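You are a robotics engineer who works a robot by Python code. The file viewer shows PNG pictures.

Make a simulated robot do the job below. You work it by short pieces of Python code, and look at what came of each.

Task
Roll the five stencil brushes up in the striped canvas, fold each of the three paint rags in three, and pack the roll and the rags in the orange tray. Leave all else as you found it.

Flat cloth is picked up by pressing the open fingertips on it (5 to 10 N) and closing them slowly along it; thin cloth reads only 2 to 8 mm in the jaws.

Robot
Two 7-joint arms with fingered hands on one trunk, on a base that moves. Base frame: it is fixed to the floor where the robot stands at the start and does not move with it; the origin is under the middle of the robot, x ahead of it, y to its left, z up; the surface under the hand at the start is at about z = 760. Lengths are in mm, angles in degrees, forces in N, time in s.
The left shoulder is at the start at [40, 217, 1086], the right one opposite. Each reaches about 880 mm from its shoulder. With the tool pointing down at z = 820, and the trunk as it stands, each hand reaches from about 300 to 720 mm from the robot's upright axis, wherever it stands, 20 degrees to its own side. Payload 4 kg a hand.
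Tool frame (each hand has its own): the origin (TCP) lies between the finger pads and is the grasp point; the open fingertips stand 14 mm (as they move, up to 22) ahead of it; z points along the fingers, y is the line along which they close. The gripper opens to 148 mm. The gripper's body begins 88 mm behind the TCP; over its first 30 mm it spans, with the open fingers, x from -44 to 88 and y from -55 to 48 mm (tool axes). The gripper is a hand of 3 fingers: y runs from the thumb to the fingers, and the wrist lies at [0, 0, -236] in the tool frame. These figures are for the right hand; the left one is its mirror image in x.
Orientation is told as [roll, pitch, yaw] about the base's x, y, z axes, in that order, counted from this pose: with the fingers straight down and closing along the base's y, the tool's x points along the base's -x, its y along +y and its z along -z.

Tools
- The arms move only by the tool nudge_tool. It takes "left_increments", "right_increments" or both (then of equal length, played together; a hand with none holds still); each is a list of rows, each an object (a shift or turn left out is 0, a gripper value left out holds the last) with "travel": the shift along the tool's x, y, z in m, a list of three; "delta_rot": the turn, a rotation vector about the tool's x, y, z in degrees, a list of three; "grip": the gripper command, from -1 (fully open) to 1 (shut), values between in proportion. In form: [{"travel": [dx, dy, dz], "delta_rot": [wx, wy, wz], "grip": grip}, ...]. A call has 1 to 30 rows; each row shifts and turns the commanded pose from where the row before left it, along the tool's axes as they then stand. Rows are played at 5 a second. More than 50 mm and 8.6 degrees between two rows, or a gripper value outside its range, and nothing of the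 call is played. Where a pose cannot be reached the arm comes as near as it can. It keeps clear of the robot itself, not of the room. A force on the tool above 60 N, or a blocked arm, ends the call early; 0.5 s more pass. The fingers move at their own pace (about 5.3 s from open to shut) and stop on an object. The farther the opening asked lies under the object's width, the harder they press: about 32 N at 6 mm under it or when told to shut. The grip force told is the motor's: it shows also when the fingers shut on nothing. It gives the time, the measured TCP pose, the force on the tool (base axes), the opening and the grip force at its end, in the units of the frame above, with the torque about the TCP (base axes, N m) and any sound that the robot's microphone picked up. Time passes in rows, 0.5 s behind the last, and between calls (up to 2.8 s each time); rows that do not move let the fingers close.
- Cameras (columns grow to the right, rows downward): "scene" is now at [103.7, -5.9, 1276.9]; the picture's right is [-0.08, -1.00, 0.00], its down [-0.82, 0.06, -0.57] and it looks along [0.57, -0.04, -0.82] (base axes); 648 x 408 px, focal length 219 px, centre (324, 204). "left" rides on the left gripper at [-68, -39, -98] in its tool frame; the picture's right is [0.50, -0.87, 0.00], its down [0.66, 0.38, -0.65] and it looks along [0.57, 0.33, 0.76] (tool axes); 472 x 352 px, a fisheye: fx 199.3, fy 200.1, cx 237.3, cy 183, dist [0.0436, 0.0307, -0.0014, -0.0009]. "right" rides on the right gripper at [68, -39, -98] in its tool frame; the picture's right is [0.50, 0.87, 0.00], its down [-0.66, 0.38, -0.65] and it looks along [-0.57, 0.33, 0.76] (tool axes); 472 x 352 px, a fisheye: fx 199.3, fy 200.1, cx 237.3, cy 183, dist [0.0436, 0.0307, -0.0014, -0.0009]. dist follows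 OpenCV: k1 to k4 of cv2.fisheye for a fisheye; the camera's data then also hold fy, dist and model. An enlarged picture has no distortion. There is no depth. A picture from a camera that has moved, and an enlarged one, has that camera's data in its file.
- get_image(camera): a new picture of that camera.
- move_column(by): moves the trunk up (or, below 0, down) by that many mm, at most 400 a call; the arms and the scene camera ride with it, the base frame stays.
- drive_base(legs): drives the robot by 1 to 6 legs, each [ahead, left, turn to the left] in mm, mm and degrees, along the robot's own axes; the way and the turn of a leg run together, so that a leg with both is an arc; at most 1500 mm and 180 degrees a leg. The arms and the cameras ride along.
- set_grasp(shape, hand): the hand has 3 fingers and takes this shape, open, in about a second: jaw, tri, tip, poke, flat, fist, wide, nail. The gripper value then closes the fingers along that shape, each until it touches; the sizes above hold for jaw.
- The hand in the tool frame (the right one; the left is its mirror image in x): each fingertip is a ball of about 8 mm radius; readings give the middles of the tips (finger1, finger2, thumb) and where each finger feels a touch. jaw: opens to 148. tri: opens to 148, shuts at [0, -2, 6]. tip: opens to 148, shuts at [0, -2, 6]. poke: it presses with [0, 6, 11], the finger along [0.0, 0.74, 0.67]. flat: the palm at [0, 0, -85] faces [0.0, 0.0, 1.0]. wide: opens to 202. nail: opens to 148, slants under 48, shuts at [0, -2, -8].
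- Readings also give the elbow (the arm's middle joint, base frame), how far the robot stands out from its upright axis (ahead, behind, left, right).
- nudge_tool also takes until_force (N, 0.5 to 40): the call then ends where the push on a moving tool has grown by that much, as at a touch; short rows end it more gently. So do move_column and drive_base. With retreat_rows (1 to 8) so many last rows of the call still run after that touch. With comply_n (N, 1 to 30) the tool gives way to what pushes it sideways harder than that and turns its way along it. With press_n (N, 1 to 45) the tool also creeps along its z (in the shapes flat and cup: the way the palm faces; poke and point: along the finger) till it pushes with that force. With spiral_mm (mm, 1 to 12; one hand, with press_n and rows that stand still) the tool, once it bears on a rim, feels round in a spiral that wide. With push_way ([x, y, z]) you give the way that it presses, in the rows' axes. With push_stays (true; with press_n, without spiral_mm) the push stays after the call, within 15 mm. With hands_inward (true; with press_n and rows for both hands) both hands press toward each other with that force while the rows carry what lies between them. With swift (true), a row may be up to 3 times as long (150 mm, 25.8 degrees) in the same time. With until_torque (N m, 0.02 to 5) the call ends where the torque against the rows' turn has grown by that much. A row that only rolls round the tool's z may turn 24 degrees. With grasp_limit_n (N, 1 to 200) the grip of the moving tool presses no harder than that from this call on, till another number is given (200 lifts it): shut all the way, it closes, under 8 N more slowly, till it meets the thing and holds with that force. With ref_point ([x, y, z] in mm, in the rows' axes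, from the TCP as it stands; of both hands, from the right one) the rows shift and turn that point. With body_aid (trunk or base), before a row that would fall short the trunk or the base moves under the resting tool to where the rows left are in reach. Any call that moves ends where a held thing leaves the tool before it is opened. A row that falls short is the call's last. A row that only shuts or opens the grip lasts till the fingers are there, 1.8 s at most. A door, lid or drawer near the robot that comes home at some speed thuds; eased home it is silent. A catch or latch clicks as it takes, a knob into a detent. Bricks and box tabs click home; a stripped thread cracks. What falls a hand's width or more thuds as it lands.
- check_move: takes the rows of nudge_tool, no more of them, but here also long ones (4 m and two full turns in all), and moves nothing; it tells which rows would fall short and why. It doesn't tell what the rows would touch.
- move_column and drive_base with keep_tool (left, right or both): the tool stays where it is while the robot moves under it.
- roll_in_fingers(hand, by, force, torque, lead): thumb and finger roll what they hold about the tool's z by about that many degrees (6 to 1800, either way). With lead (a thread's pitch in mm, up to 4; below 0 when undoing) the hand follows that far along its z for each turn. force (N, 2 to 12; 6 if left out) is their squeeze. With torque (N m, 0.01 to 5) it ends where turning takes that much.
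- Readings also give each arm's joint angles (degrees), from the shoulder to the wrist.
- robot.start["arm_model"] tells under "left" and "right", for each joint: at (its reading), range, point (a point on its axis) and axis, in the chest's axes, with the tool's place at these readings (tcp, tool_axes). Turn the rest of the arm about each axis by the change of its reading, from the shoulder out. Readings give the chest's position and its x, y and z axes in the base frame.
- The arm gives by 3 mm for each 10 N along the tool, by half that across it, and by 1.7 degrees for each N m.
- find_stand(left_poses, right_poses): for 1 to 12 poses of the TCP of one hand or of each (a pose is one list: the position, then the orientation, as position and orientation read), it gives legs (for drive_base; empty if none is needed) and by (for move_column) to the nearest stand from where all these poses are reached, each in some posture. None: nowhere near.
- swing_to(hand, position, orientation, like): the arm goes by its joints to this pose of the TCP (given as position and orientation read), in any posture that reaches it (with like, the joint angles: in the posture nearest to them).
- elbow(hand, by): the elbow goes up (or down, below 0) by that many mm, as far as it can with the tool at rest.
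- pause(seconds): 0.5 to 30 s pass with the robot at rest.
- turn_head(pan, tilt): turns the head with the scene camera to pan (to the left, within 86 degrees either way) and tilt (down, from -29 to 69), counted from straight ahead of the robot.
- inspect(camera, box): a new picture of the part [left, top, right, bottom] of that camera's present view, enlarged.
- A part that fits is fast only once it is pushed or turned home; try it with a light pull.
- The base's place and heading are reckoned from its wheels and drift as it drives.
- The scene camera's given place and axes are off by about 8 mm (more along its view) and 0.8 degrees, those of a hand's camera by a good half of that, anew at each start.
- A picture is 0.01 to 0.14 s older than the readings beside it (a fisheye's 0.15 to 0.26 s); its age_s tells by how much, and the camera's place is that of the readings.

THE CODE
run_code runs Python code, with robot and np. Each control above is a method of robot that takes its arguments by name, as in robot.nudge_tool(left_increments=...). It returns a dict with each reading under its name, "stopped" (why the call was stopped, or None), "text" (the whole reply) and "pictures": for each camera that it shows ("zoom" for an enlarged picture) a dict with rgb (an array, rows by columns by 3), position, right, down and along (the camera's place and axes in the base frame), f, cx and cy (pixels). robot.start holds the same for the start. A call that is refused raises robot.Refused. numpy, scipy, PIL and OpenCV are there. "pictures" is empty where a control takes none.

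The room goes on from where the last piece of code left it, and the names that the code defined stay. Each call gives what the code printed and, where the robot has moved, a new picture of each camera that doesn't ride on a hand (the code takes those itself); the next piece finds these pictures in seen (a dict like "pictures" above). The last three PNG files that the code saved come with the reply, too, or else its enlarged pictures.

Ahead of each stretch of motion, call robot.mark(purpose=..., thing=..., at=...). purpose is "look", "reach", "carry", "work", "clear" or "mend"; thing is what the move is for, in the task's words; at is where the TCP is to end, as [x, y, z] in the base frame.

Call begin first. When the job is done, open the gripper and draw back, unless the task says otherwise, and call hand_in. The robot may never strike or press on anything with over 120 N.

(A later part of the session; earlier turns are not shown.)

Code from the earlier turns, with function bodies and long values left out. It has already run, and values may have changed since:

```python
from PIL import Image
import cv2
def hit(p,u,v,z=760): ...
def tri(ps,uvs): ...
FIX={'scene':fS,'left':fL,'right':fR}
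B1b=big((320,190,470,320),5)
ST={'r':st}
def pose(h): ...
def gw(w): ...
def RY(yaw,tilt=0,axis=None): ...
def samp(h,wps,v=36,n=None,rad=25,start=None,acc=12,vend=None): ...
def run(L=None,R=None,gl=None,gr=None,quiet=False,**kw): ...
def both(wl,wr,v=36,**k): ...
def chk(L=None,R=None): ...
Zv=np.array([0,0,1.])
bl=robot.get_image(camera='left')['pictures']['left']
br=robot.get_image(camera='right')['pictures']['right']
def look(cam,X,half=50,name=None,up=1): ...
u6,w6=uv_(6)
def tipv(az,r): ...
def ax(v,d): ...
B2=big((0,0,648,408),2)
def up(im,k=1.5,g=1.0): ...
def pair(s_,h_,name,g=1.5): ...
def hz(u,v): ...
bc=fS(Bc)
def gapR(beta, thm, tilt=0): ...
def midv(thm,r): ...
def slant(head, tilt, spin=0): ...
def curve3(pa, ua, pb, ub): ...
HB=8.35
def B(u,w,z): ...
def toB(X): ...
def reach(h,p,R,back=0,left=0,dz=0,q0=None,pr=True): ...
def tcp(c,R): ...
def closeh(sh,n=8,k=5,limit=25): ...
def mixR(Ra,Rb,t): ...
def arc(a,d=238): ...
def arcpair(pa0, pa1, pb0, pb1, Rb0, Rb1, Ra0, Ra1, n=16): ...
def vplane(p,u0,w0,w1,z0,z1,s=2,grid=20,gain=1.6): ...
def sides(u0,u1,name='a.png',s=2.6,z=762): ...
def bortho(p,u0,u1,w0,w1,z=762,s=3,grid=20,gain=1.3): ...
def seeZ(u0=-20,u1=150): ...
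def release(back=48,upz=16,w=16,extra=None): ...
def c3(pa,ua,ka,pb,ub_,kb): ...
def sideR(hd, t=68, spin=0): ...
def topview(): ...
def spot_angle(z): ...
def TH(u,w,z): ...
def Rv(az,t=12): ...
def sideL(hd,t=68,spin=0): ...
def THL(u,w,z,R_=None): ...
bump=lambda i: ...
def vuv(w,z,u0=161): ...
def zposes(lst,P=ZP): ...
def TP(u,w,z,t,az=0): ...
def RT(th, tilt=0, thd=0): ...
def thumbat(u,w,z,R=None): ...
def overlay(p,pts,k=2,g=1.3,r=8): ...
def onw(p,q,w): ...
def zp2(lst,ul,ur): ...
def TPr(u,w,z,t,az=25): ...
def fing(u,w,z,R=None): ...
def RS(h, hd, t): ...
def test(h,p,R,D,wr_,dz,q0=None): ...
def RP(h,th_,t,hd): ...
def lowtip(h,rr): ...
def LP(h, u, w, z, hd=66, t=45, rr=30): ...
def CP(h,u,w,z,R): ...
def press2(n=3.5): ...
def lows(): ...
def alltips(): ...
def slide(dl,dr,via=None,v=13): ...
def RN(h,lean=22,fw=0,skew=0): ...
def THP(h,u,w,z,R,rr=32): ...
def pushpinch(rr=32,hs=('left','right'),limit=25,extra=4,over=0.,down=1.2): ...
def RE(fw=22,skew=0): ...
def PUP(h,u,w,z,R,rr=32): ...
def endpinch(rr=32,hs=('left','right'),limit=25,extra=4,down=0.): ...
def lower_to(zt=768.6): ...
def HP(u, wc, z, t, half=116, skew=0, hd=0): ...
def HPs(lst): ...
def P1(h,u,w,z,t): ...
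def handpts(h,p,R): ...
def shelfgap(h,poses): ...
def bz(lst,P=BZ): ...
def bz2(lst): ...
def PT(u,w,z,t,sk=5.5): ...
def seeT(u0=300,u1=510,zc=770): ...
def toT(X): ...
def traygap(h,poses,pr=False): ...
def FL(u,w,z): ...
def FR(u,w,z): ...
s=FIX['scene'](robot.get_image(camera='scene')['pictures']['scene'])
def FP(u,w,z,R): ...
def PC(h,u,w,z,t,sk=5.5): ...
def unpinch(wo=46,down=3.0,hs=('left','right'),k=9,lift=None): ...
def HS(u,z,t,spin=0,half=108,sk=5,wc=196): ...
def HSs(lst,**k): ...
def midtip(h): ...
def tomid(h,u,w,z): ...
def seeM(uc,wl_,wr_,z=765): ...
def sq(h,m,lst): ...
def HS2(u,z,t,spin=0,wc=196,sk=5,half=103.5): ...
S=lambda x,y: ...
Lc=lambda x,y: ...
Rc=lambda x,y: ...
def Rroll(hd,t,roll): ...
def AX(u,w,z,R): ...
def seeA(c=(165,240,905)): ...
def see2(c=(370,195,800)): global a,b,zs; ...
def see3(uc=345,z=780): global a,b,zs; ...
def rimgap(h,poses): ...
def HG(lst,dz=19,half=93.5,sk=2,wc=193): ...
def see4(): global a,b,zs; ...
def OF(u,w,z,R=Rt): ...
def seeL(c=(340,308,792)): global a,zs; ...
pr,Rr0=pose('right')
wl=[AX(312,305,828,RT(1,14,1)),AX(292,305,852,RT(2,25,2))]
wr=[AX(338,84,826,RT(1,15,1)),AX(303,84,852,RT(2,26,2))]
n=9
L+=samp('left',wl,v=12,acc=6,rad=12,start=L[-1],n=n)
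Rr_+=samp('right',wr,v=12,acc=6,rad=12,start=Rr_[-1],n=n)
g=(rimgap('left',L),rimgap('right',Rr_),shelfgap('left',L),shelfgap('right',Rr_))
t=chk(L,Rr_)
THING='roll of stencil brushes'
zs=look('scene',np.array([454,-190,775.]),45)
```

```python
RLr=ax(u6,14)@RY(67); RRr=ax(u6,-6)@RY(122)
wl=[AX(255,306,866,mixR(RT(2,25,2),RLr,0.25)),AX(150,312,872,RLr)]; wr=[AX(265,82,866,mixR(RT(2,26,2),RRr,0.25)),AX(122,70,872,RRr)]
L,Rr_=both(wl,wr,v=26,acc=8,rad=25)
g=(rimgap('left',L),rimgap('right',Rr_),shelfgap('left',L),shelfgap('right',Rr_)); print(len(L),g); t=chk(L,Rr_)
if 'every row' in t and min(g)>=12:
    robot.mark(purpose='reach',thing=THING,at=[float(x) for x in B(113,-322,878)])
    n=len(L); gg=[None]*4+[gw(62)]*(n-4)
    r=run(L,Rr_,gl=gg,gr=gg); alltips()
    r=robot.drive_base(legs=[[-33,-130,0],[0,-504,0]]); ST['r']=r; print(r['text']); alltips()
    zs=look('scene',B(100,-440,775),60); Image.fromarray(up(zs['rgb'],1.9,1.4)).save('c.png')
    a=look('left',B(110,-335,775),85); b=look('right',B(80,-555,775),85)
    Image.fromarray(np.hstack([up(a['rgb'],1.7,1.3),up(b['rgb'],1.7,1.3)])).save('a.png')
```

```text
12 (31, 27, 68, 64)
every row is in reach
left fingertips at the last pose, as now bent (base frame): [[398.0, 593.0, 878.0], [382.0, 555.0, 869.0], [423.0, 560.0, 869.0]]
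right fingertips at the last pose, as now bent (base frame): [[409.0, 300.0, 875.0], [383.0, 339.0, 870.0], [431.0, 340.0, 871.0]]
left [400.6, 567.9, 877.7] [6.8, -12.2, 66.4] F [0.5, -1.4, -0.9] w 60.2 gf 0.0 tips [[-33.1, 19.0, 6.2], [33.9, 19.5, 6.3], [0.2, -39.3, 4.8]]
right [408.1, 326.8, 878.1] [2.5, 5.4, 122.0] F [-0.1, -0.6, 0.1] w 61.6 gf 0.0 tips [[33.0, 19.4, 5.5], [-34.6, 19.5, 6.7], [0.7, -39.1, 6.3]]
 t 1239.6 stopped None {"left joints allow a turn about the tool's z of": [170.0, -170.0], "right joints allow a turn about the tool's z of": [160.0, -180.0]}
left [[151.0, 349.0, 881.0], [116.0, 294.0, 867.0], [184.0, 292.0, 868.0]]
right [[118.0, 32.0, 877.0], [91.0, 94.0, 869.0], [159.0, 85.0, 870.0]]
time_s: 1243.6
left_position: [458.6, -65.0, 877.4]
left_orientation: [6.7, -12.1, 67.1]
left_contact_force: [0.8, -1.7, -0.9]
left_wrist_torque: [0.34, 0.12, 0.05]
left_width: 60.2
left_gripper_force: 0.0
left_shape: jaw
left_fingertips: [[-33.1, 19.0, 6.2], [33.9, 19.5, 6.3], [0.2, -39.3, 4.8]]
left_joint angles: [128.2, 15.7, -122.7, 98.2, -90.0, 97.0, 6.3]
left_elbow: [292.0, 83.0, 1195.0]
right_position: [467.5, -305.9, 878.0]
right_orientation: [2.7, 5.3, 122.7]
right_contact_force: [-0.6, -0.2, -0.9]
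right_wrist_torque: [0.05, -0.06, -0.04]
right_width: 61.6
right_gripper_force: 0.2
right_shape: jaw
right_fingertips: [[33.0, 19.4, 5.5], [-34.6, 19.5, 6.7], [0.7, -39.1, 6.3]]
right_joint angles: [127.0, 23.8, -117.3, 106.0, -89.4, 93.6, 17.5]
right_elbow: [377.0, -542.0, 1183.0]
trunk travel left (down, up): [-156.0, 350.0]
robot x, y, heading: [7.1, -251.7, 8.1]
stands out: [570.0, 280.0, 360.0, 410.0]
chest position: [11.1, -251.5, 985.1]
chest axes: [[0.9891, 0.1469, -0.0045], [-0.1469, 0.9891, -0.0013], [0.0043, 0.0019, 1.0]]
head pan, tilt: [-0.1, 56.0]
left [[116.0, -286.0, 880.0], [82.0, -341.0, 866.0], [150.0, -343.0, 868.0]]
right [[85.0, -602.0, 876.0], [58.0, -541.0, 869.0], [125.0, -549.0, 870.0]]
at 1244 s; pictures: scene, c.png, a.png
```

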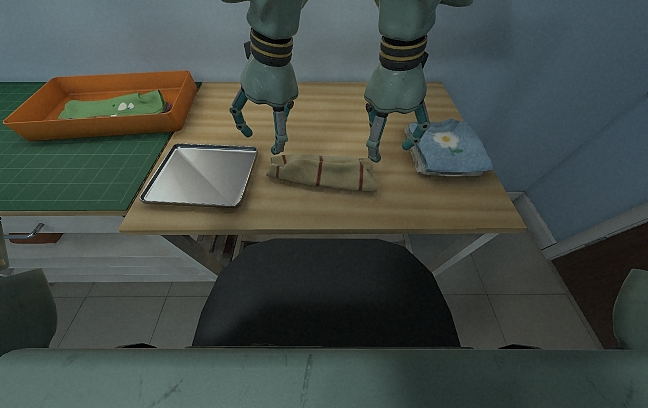

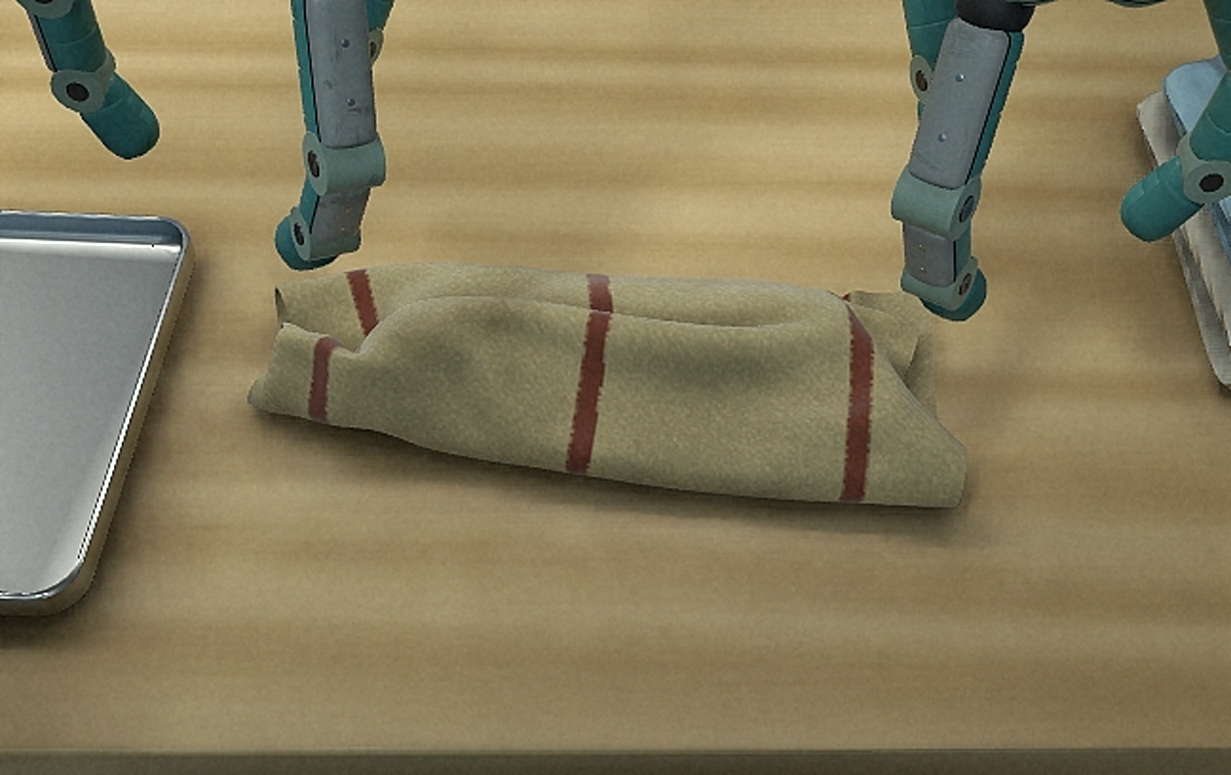

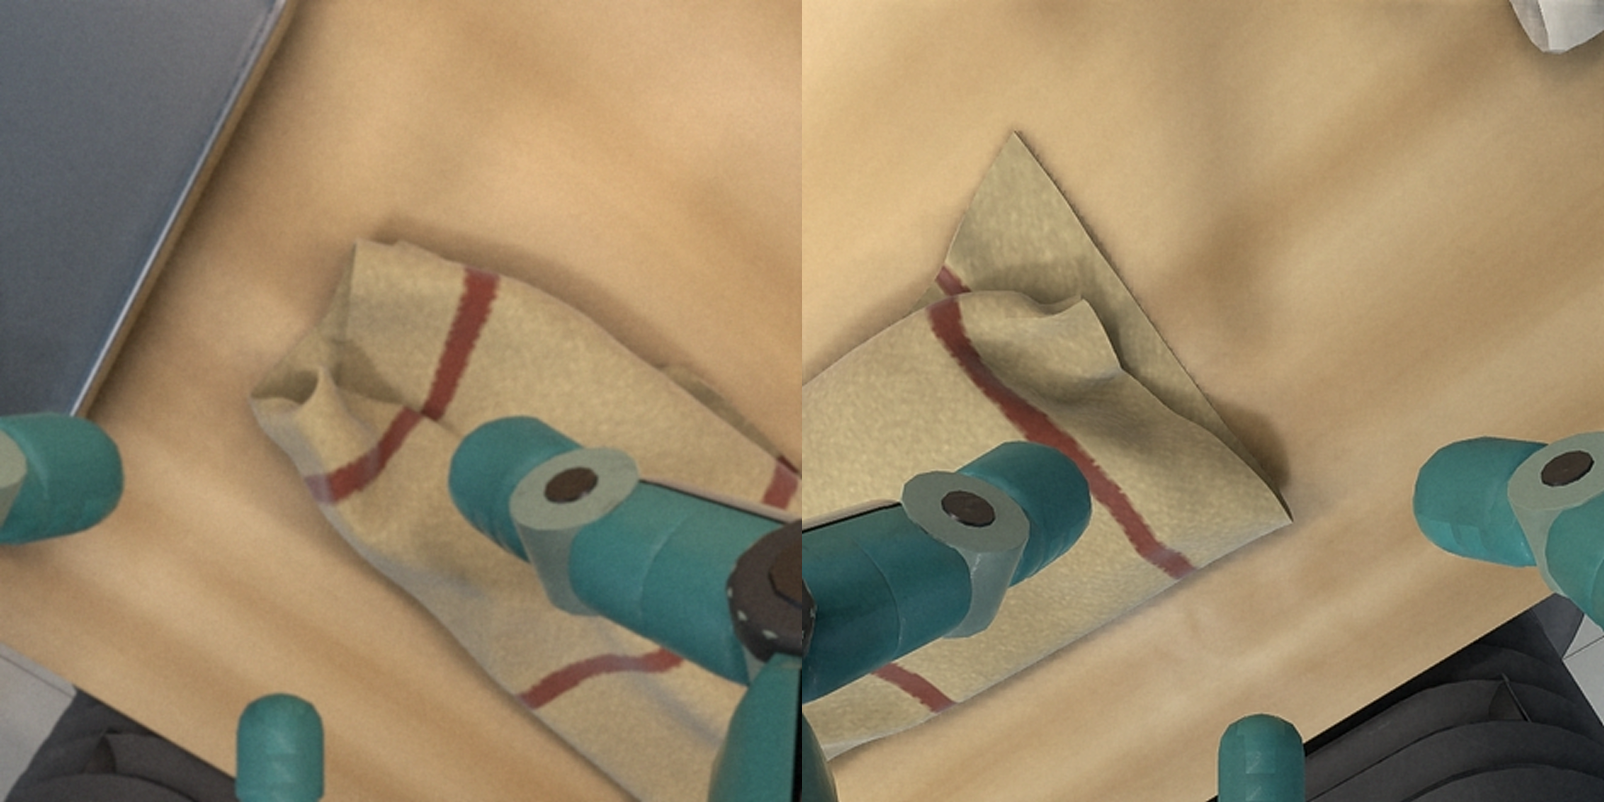

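```python
Image.fromarray(np.hstack([bortho(a,10,190,-410,-250,z=768,s=4.5,gain=1.3),bortho(b,10,190,-630,-470,z=768,s=4.5,gain=1.3)])).save('b.png')
for nm,sp,lp in (('L far top end',(277,288),(357,240)),('L near top end',(283,323),(320,370)),('L near end',(249,398),(250,398)),('L stripe far',(358,270),(482,272)),('L stripe near',(317,420),(320,495)),('L stripe valley',(365,335),(430,412)),('mid stripe near',(577,470),(530,703))):
    X,e=tri([zs,a],[S(*sp),Lc(*lp)]); print(nm,toB(X).round(),e)
for nm,sp,rp in (('R near end',(960,506),(1292,521)),('R stripe near',(852,500),(1180,572)),('R stripe top',(853,308),(1000,385)),('R tail corner',(935,296),(1015,131)),('R far end',(920,335),(1085,299)),('mid',(577,470),(945,707))):
    X,e=tri([zs,b],[S(*sp),Rc(*rp)]); print(nm,toB(X).round(),e)
print('tin',toB(hit(a,*Lc(275,0),z=772)).round(),toB(hit(a,*Lc(82,410),z=772)).round())
print('shirt',toB(hit(zs,*S(1140,105),z=768)).round(),toB(hit(zs,*S(1222,385),z=765)).round())
```

```text
L far top end [ 153. -304.  775.] [array([-2.9,  0.4]), array([5. , 1.6])]
L near top end [ 125. -312.  784.] [array([-2.4,  0.4]), array([3.8, 1.2])]
L near end [ 102. -300.  768.] [array([-2. ,  0.2]), array([2.8, 0.9])]
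L stripe far [ 163. -334.  774.] [array([-3.6,  1. ]), array([6.6, 1.9])]
L stripe near [  89. -330.  771.] [array([ 1.2, -0.2]), array([-1.6, -0.5])]
L stripe valley [ 129. -342.  774.] [array([-1. ,  0.3]), array([1.6, 0.5])]
mid stripe near [  67. -427.  769.] [array([ 1.4, -0.7]), array([-1.9, -0.7])]
R near end [  50. -560.  772.] [array([-2.6, -0.8]), array([ 3.3, -0.9])]
R stripe near [  56. -522.  769.] [array([-3.9, -1.8]), array([ 5.2, -1.4])]
R stripe top [ 132. -528.  787.] [array([-1.8, -1.1]), array([ 3.7, -0.8])]
R tail corner [ 166. -566.  760.] [array([-3.7, -1.8]), array([ 8. , -1.7])]
R far end [ 132. -555.  773.] [array([-2.5, -1.2]), array([ 4.7, -1.1])]
mid [  67. -424.  771.] [array([-2.2, -1.9]), array([ 3.5, -1.2])]
tin [ 181. -260.  772.] [  71. -258.  772.]
shirt [ 276. -672.  768.] [ 113. -672.  765.]
at 1244 s; pictures: b.png
```

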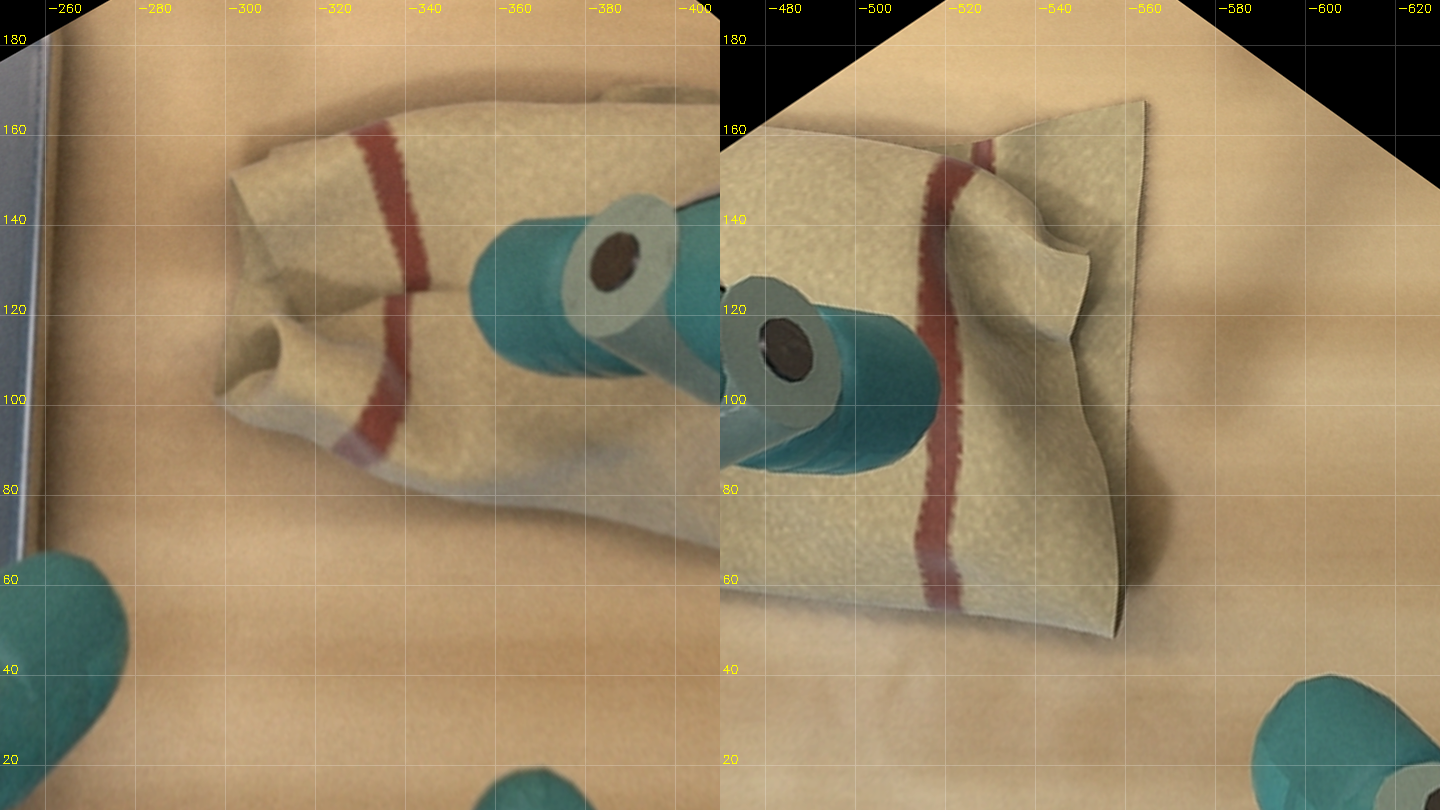

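```python
p0=robot.start['pictures']['scene']
Image.fromarray(up(p0['rgb'],2.4,1.2)).save('c.png')
Image.fromarray(bortho(FIX['scene'](p0),-80,480,-800,-200,z=762,s=1.8,grid=50,gain=1.2)).save('b.png')
a2=look('left',B(125,-315,775),38); b2=look('right',B(105,-548,775),45)
Image.fromarray(np.hstack([up(a2['rgb'],1.7,1.3),up(b2['rgb'],1.7,1.3)])).save('a.png')
import os,glob; print(sorted(glob.glob('*.png'))[:50]); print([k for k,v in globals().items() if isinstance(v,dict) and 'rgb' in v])
```

```text
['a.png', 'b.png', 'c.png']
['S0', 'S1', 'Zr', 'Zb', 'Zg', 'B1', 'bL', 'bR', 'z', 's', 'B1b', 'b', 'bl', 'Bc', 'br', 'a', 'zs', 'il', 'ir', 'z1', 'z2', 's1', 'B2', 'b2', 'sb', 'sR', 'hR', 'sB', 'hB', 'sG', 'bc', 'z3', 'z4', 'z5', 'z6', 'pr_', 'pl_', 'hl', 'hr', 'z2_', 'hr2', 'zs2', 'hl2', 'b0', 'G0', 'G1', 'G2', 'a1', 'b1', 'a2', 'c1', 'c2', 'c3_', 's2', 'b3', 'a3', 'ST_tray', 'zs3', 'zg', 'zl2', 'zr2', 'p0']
at 1244 s; pictures: c.png, b.png, a.png
```

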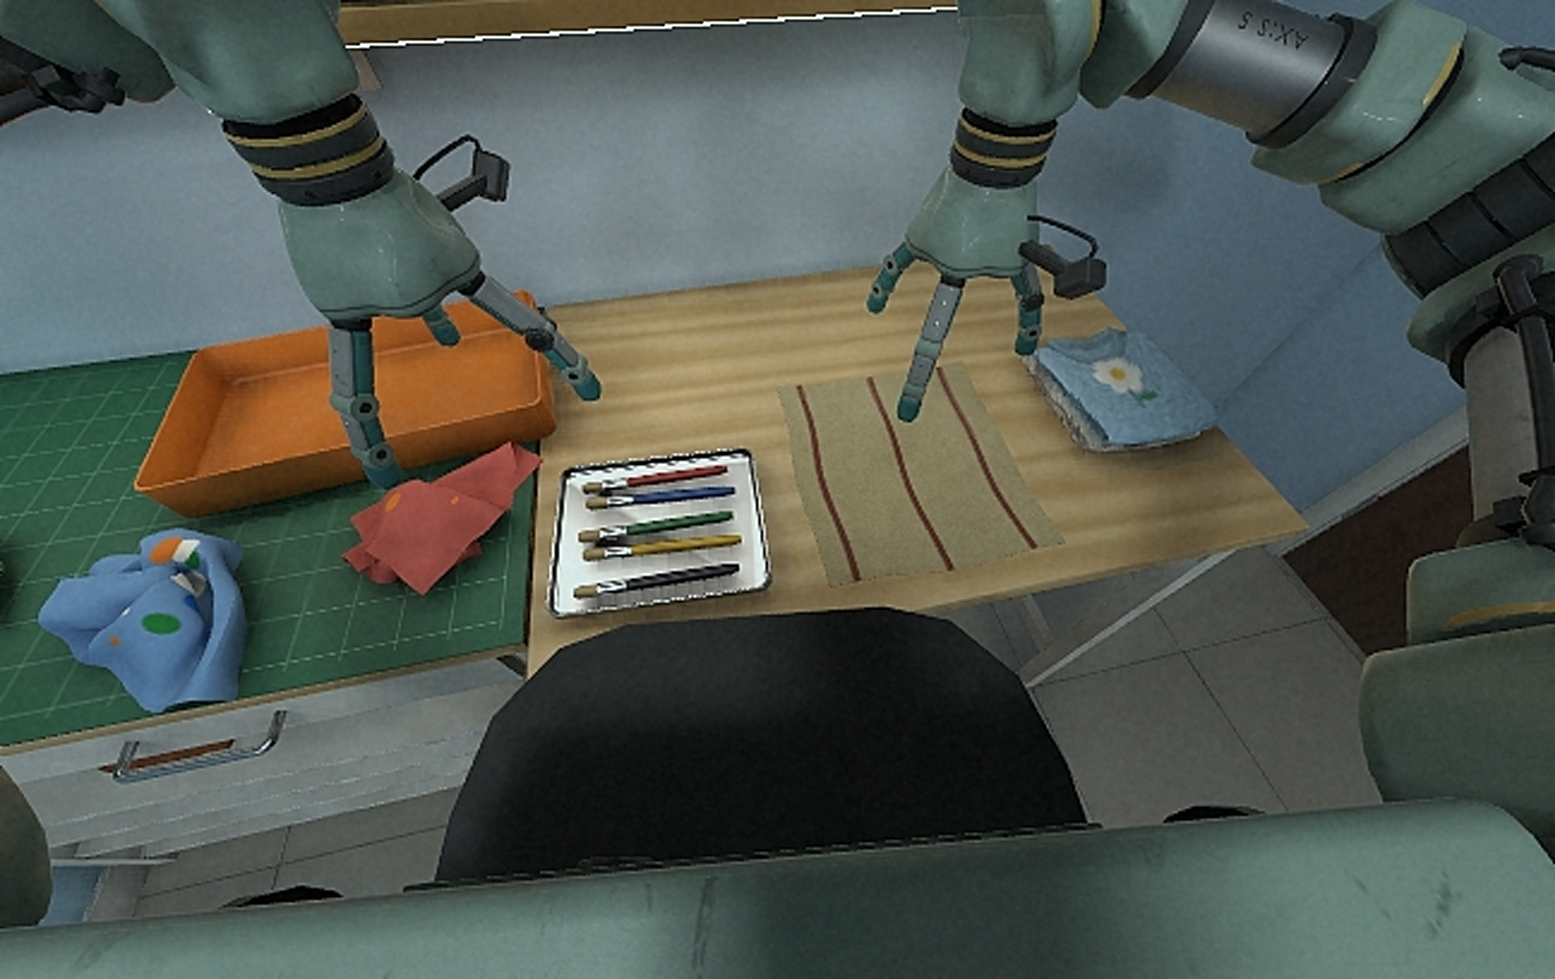

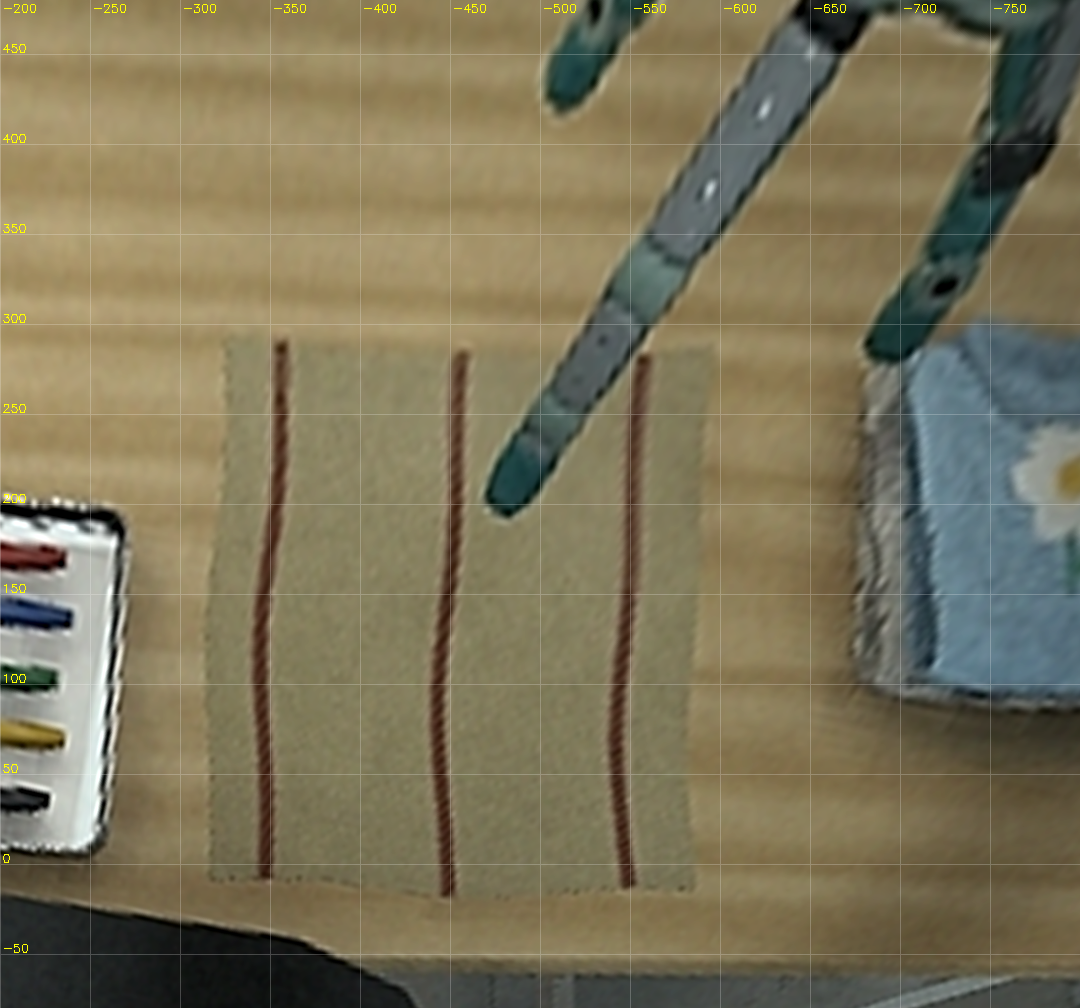

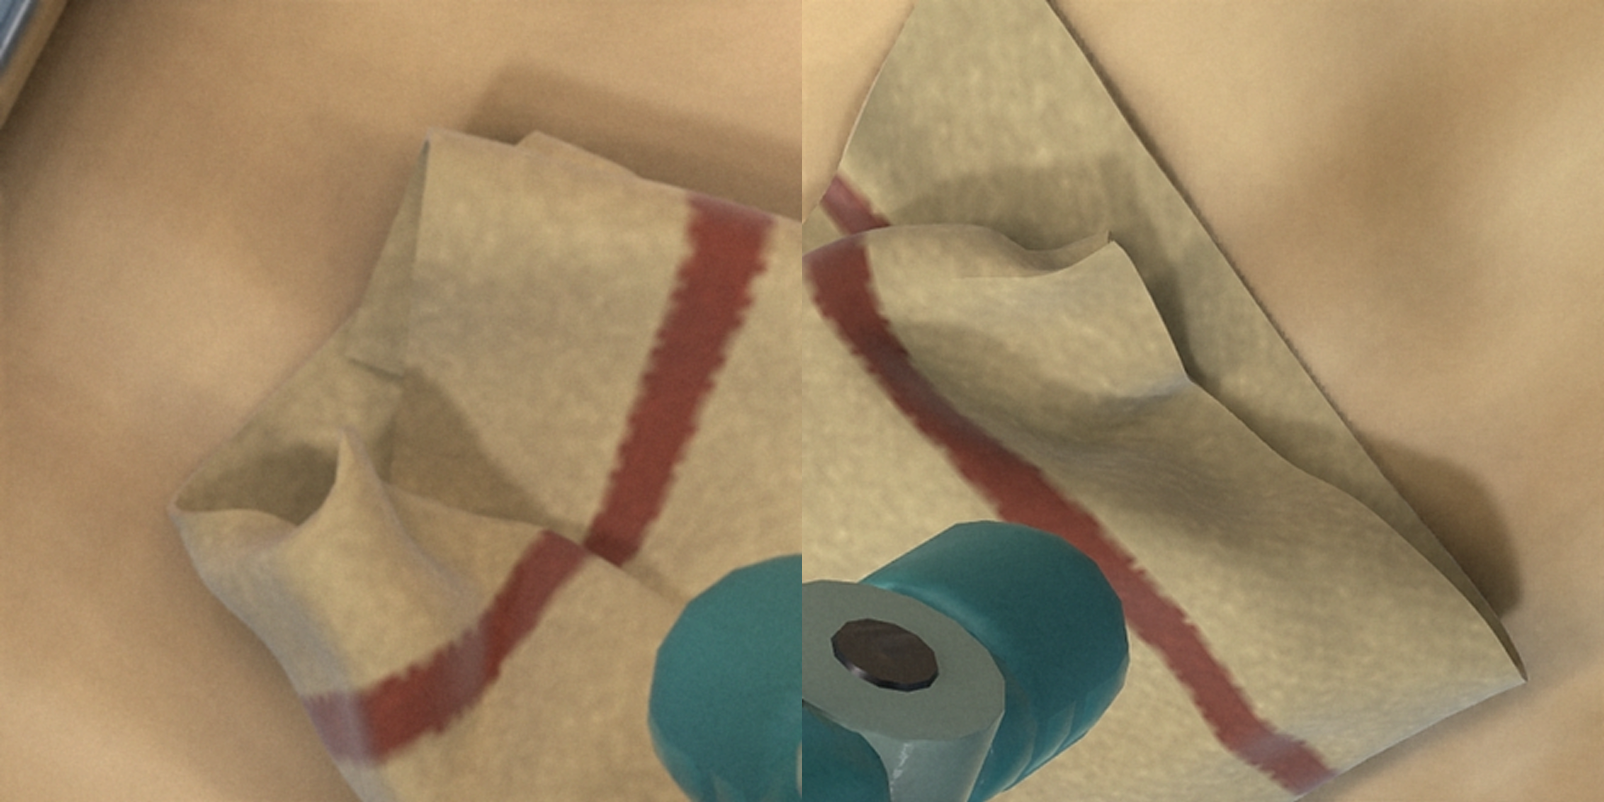

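```python
names=[k for k,v in globals().items() if isinstance(v,dict) and 'rgb' in v and k not in ('p0',)]
th=[]
for k in names:
    im=cv2.resize(globals()[k]['rgb'],(200,150),interpolation=cv2.INTER_AREA).copy(); cv2.putText(im,k,(3,16),0,0.6,(255,255,0),2); th.append(im)
while len(th)%8: th.append(np.zeros((150,200,3),np.uint8))
Image.fromarray(np.vstack([np.hstack(th[i:i+8]) for i in range(0,len(th),8)])).save('a.png')
```

```text
at 1244 s; pictures: a.png
```

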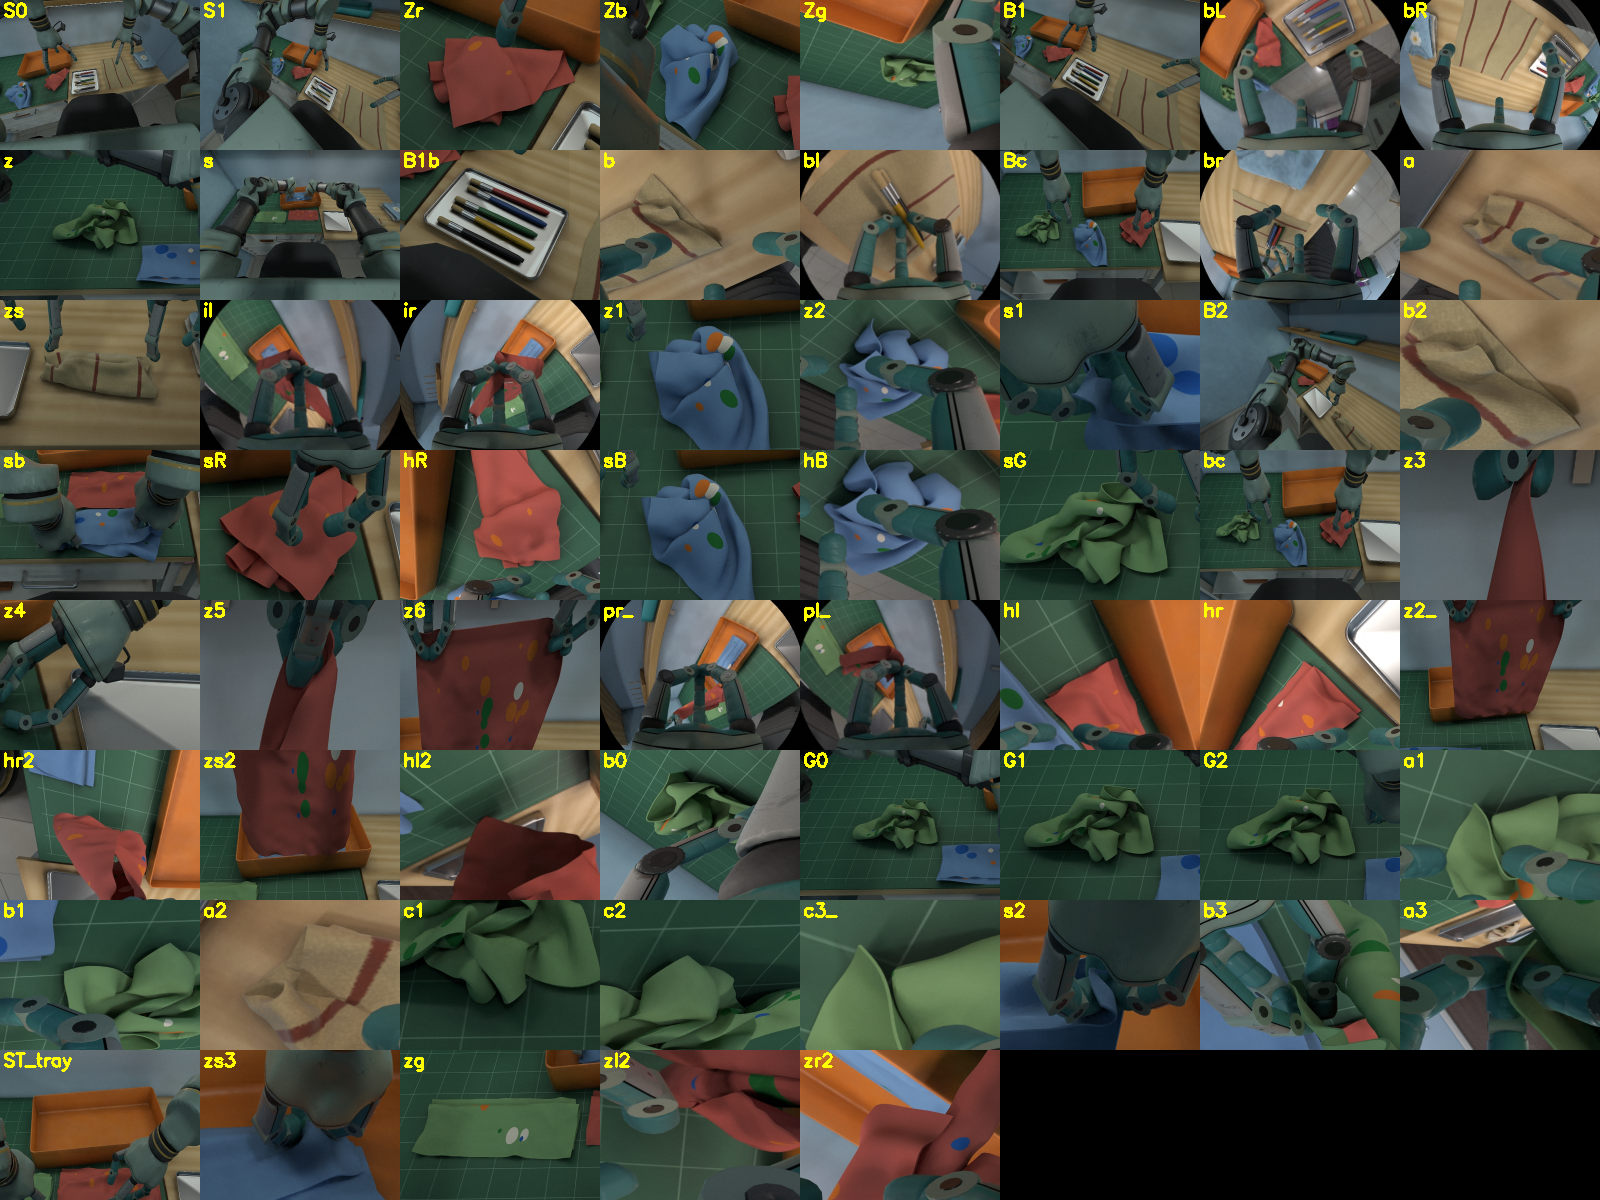

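```python
ims=[]
for k in ('s','bc','Bc','B2','bl','br'):
    p=globals()[k]; print(k,toB(p['position']).round(),p['rgb'].shape,p.get('age_s'))
cur=FIX['scene'](robot.get_image(camera='scene')['pictures']['scene'])
for p in (s,bc,B2,cur): ims.append(bortho(p,0,220,-620,-240,z=770,s=2,grid=20,gain=1.4))
Image.fromarray(np.vstack([np.hstack(ims[:2]),np.hstack(ims[2:])])).save('a.png')
Image.fromarray(np.hstack([up(bl['rgb'],1.7),up(br['rgb'],1.7)])).save('b.png')
Image.fromarray(bortho(B1b,0,220,-280,-20,z=770,s=4,grid=20,gain=1.4)).save('c.png')
```

```text
s [-273.  197. 1272.] (408, 648, 3) 0.018
bc [-243.  272. 1271.] (600, 1110, 3) 0.027
Bc [-246.  271. 1276.] (600, 1110, 3) 0.027
B2 [-278. -362. 1306.] (816, 1296, 3) 0.026
bl [  68. -377.  894.] (352, 472, 3) 0.232
br [ 112. -737.  998.] (352, 472, 3) 0.17
at 1244 s; pictures: a.png, b.png, c.png
```

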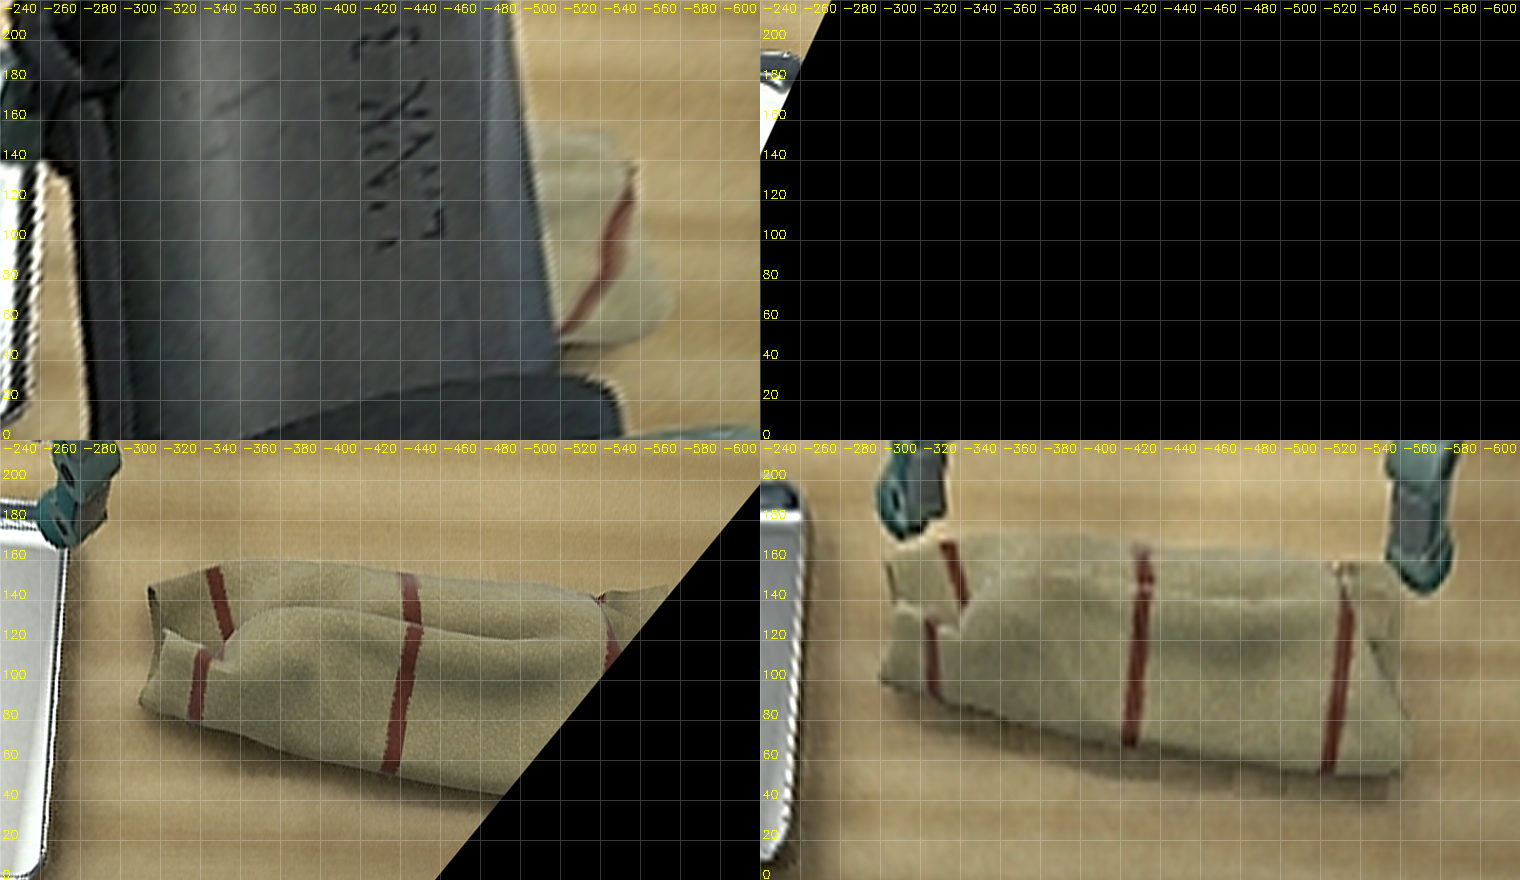

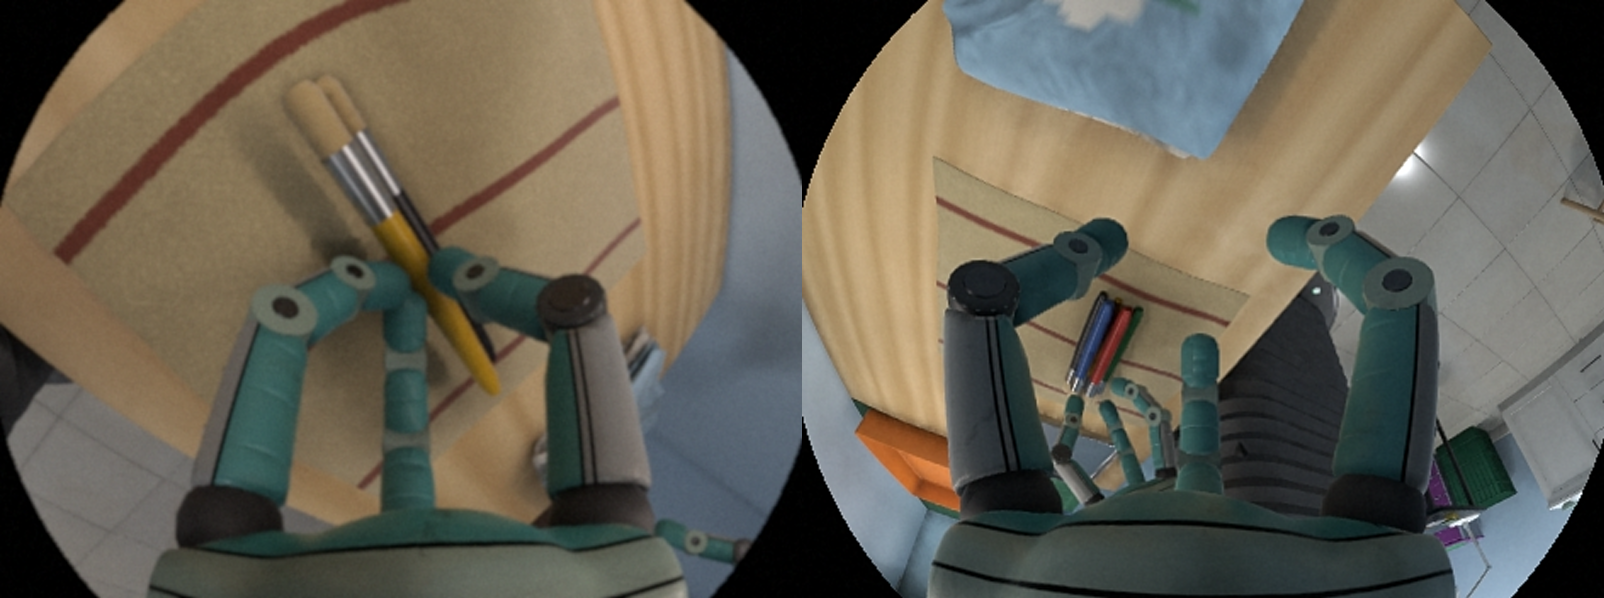

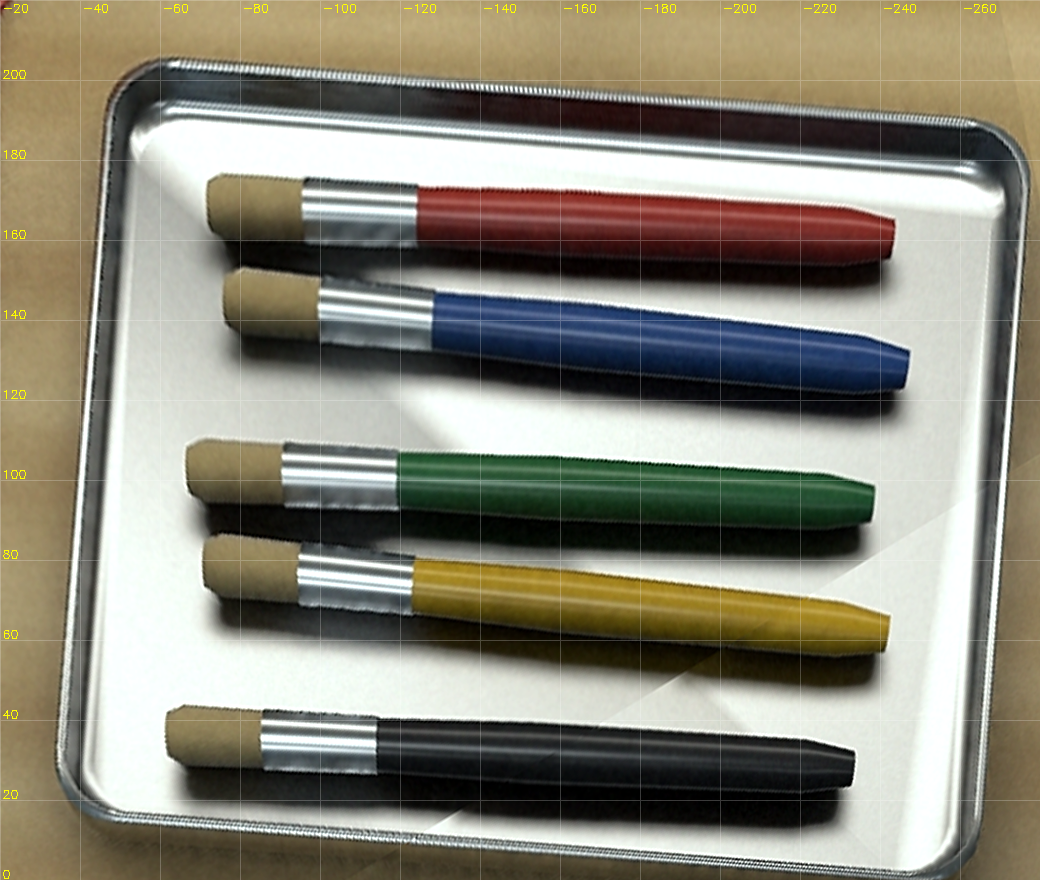

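```python
a=look('left',B(115,-428,780),48); b=look('right',B(115,-428,780),48)
Image.fromarray(np.hstack([up(a['rgb'],1.7,1.3),up(b['rgb'],1.7,1.3)])).save('a.png')
zs=look('scene',B(110,-430,778),40); Image.fromarray(up(zs['rgb'],1.9,1.4)).save('c.png')
print(toB(a['position']).round(),toB(b['position']).round(),toB(zs['position']).round())
```

```text
[ 182. -308.  983.] [ 152. -601.  983.] [-254. -442. 1171.]
at 1244 s; pictures: a.png, c.png
```

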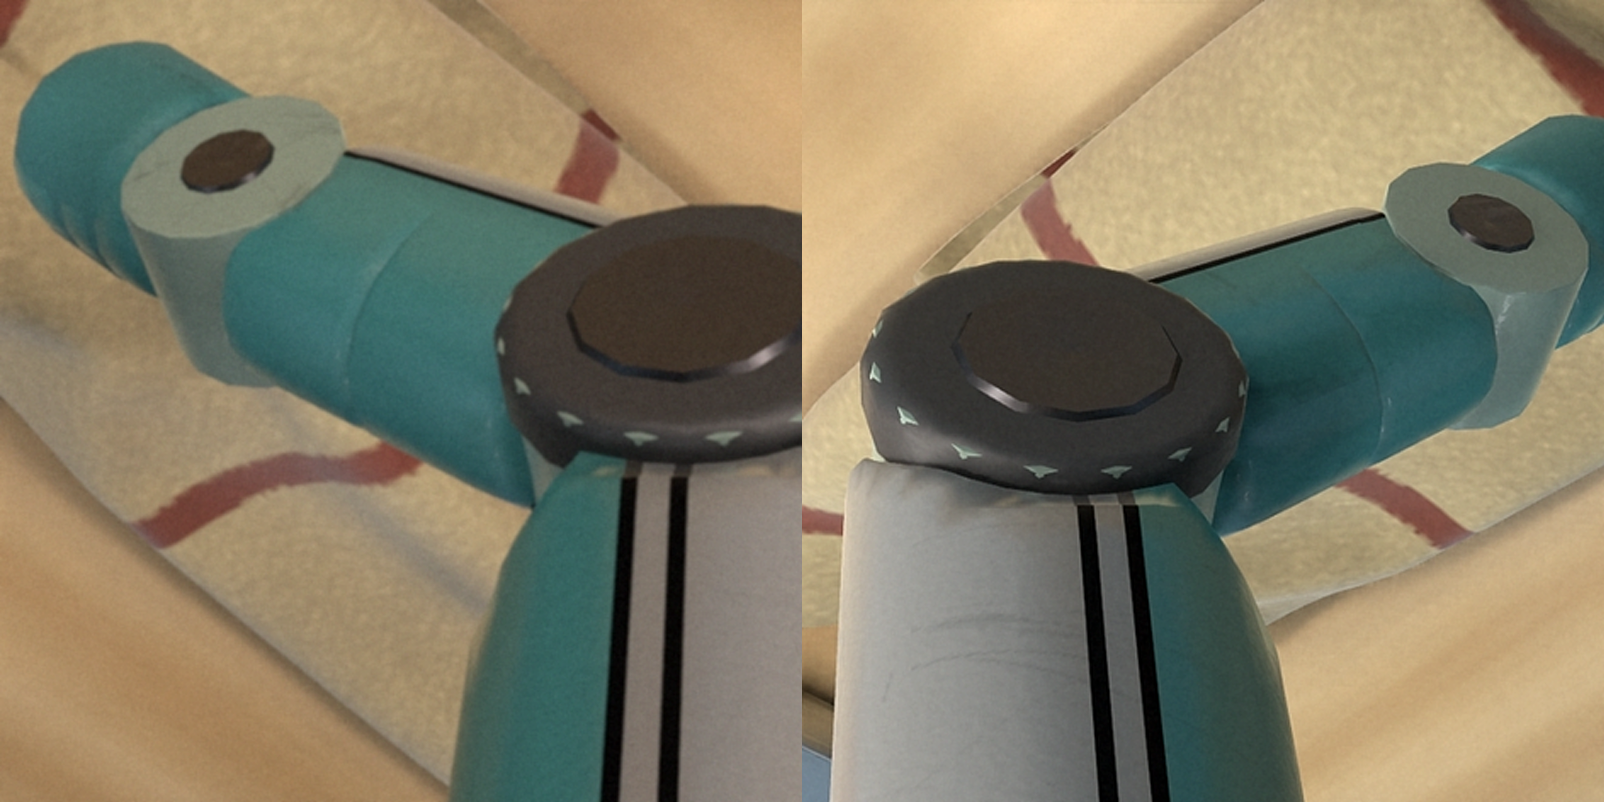

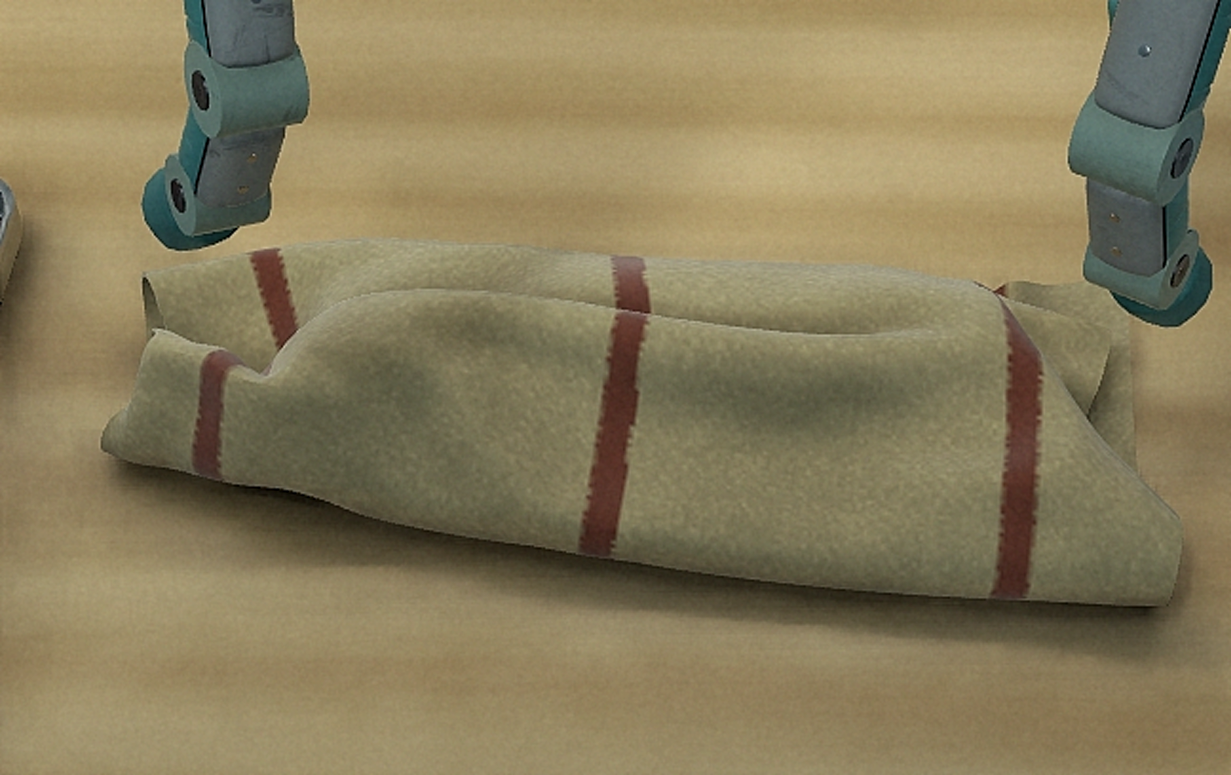

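```python
print('mid near'); E=c3(a,[(148,535),(200,500),(260,475),(330,468),(395,465)],1.7,b,[(x-802,y) for x,y in [(1462,542),(1425,510),(1385,490),(1345,468),(1310,440)]],1.7)
print('mid far'); E=c3(a,[(607,135),(597,160),(578,195)],1.7,b,[(x-802,y) for x,y in [(1045,178),(1040,205),(1060,240),(1080,265)]],1.7)
sc=[(595,555),(603,500),(612,440),(620,390),(627,345),(632,314)]
print('mid near, scene'); E=c3(a,[(148,535),(200,500),(260,475),(330,468),(395,465)],1.7,zs,sc,1.9)
for q in [(632,314),(630,258)]:
    print(q,[toB(hit(zs,*S(*q),z=z)).round().tolist() for z in (780,790,800)])
b2=look('right',B(105,-530,778),52); Image.fromarray(up(b2['rgb'],1.7,1.3)).save('b.png')
```

```text
mid near
[[69.0, -424.0, 773.0], [81.0, -425.0, 774.0], [94.0, -427.0, 778.0], [104.0, -432.0, 783.0], [110.0, -436.0, 788.0]]
mid far
[[166.0, -430.0, 765.0], [163.0, -429.0, 770.0], [159.0, -429.0, 774.0]]
mid near, scene
[[68.0, -426.0, 770.0], [80.0, -427.0, 771.0], [93.0, -429.0, 775.0], [105.0, -431.0, 784.0], [114.0, -433.0, 792.0]]
(632, 314) [[135.0, -434.0, 780.0], [125.0, -434.0, 790.0], [115.0, -434.0, 800.0]]
(630, 258) [[155.0, -433.0, 780.0], [145.0, -433.0, 790.0], [134.0, -433.0, 800.0]]
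at 1244 s; pictures: b.png
```

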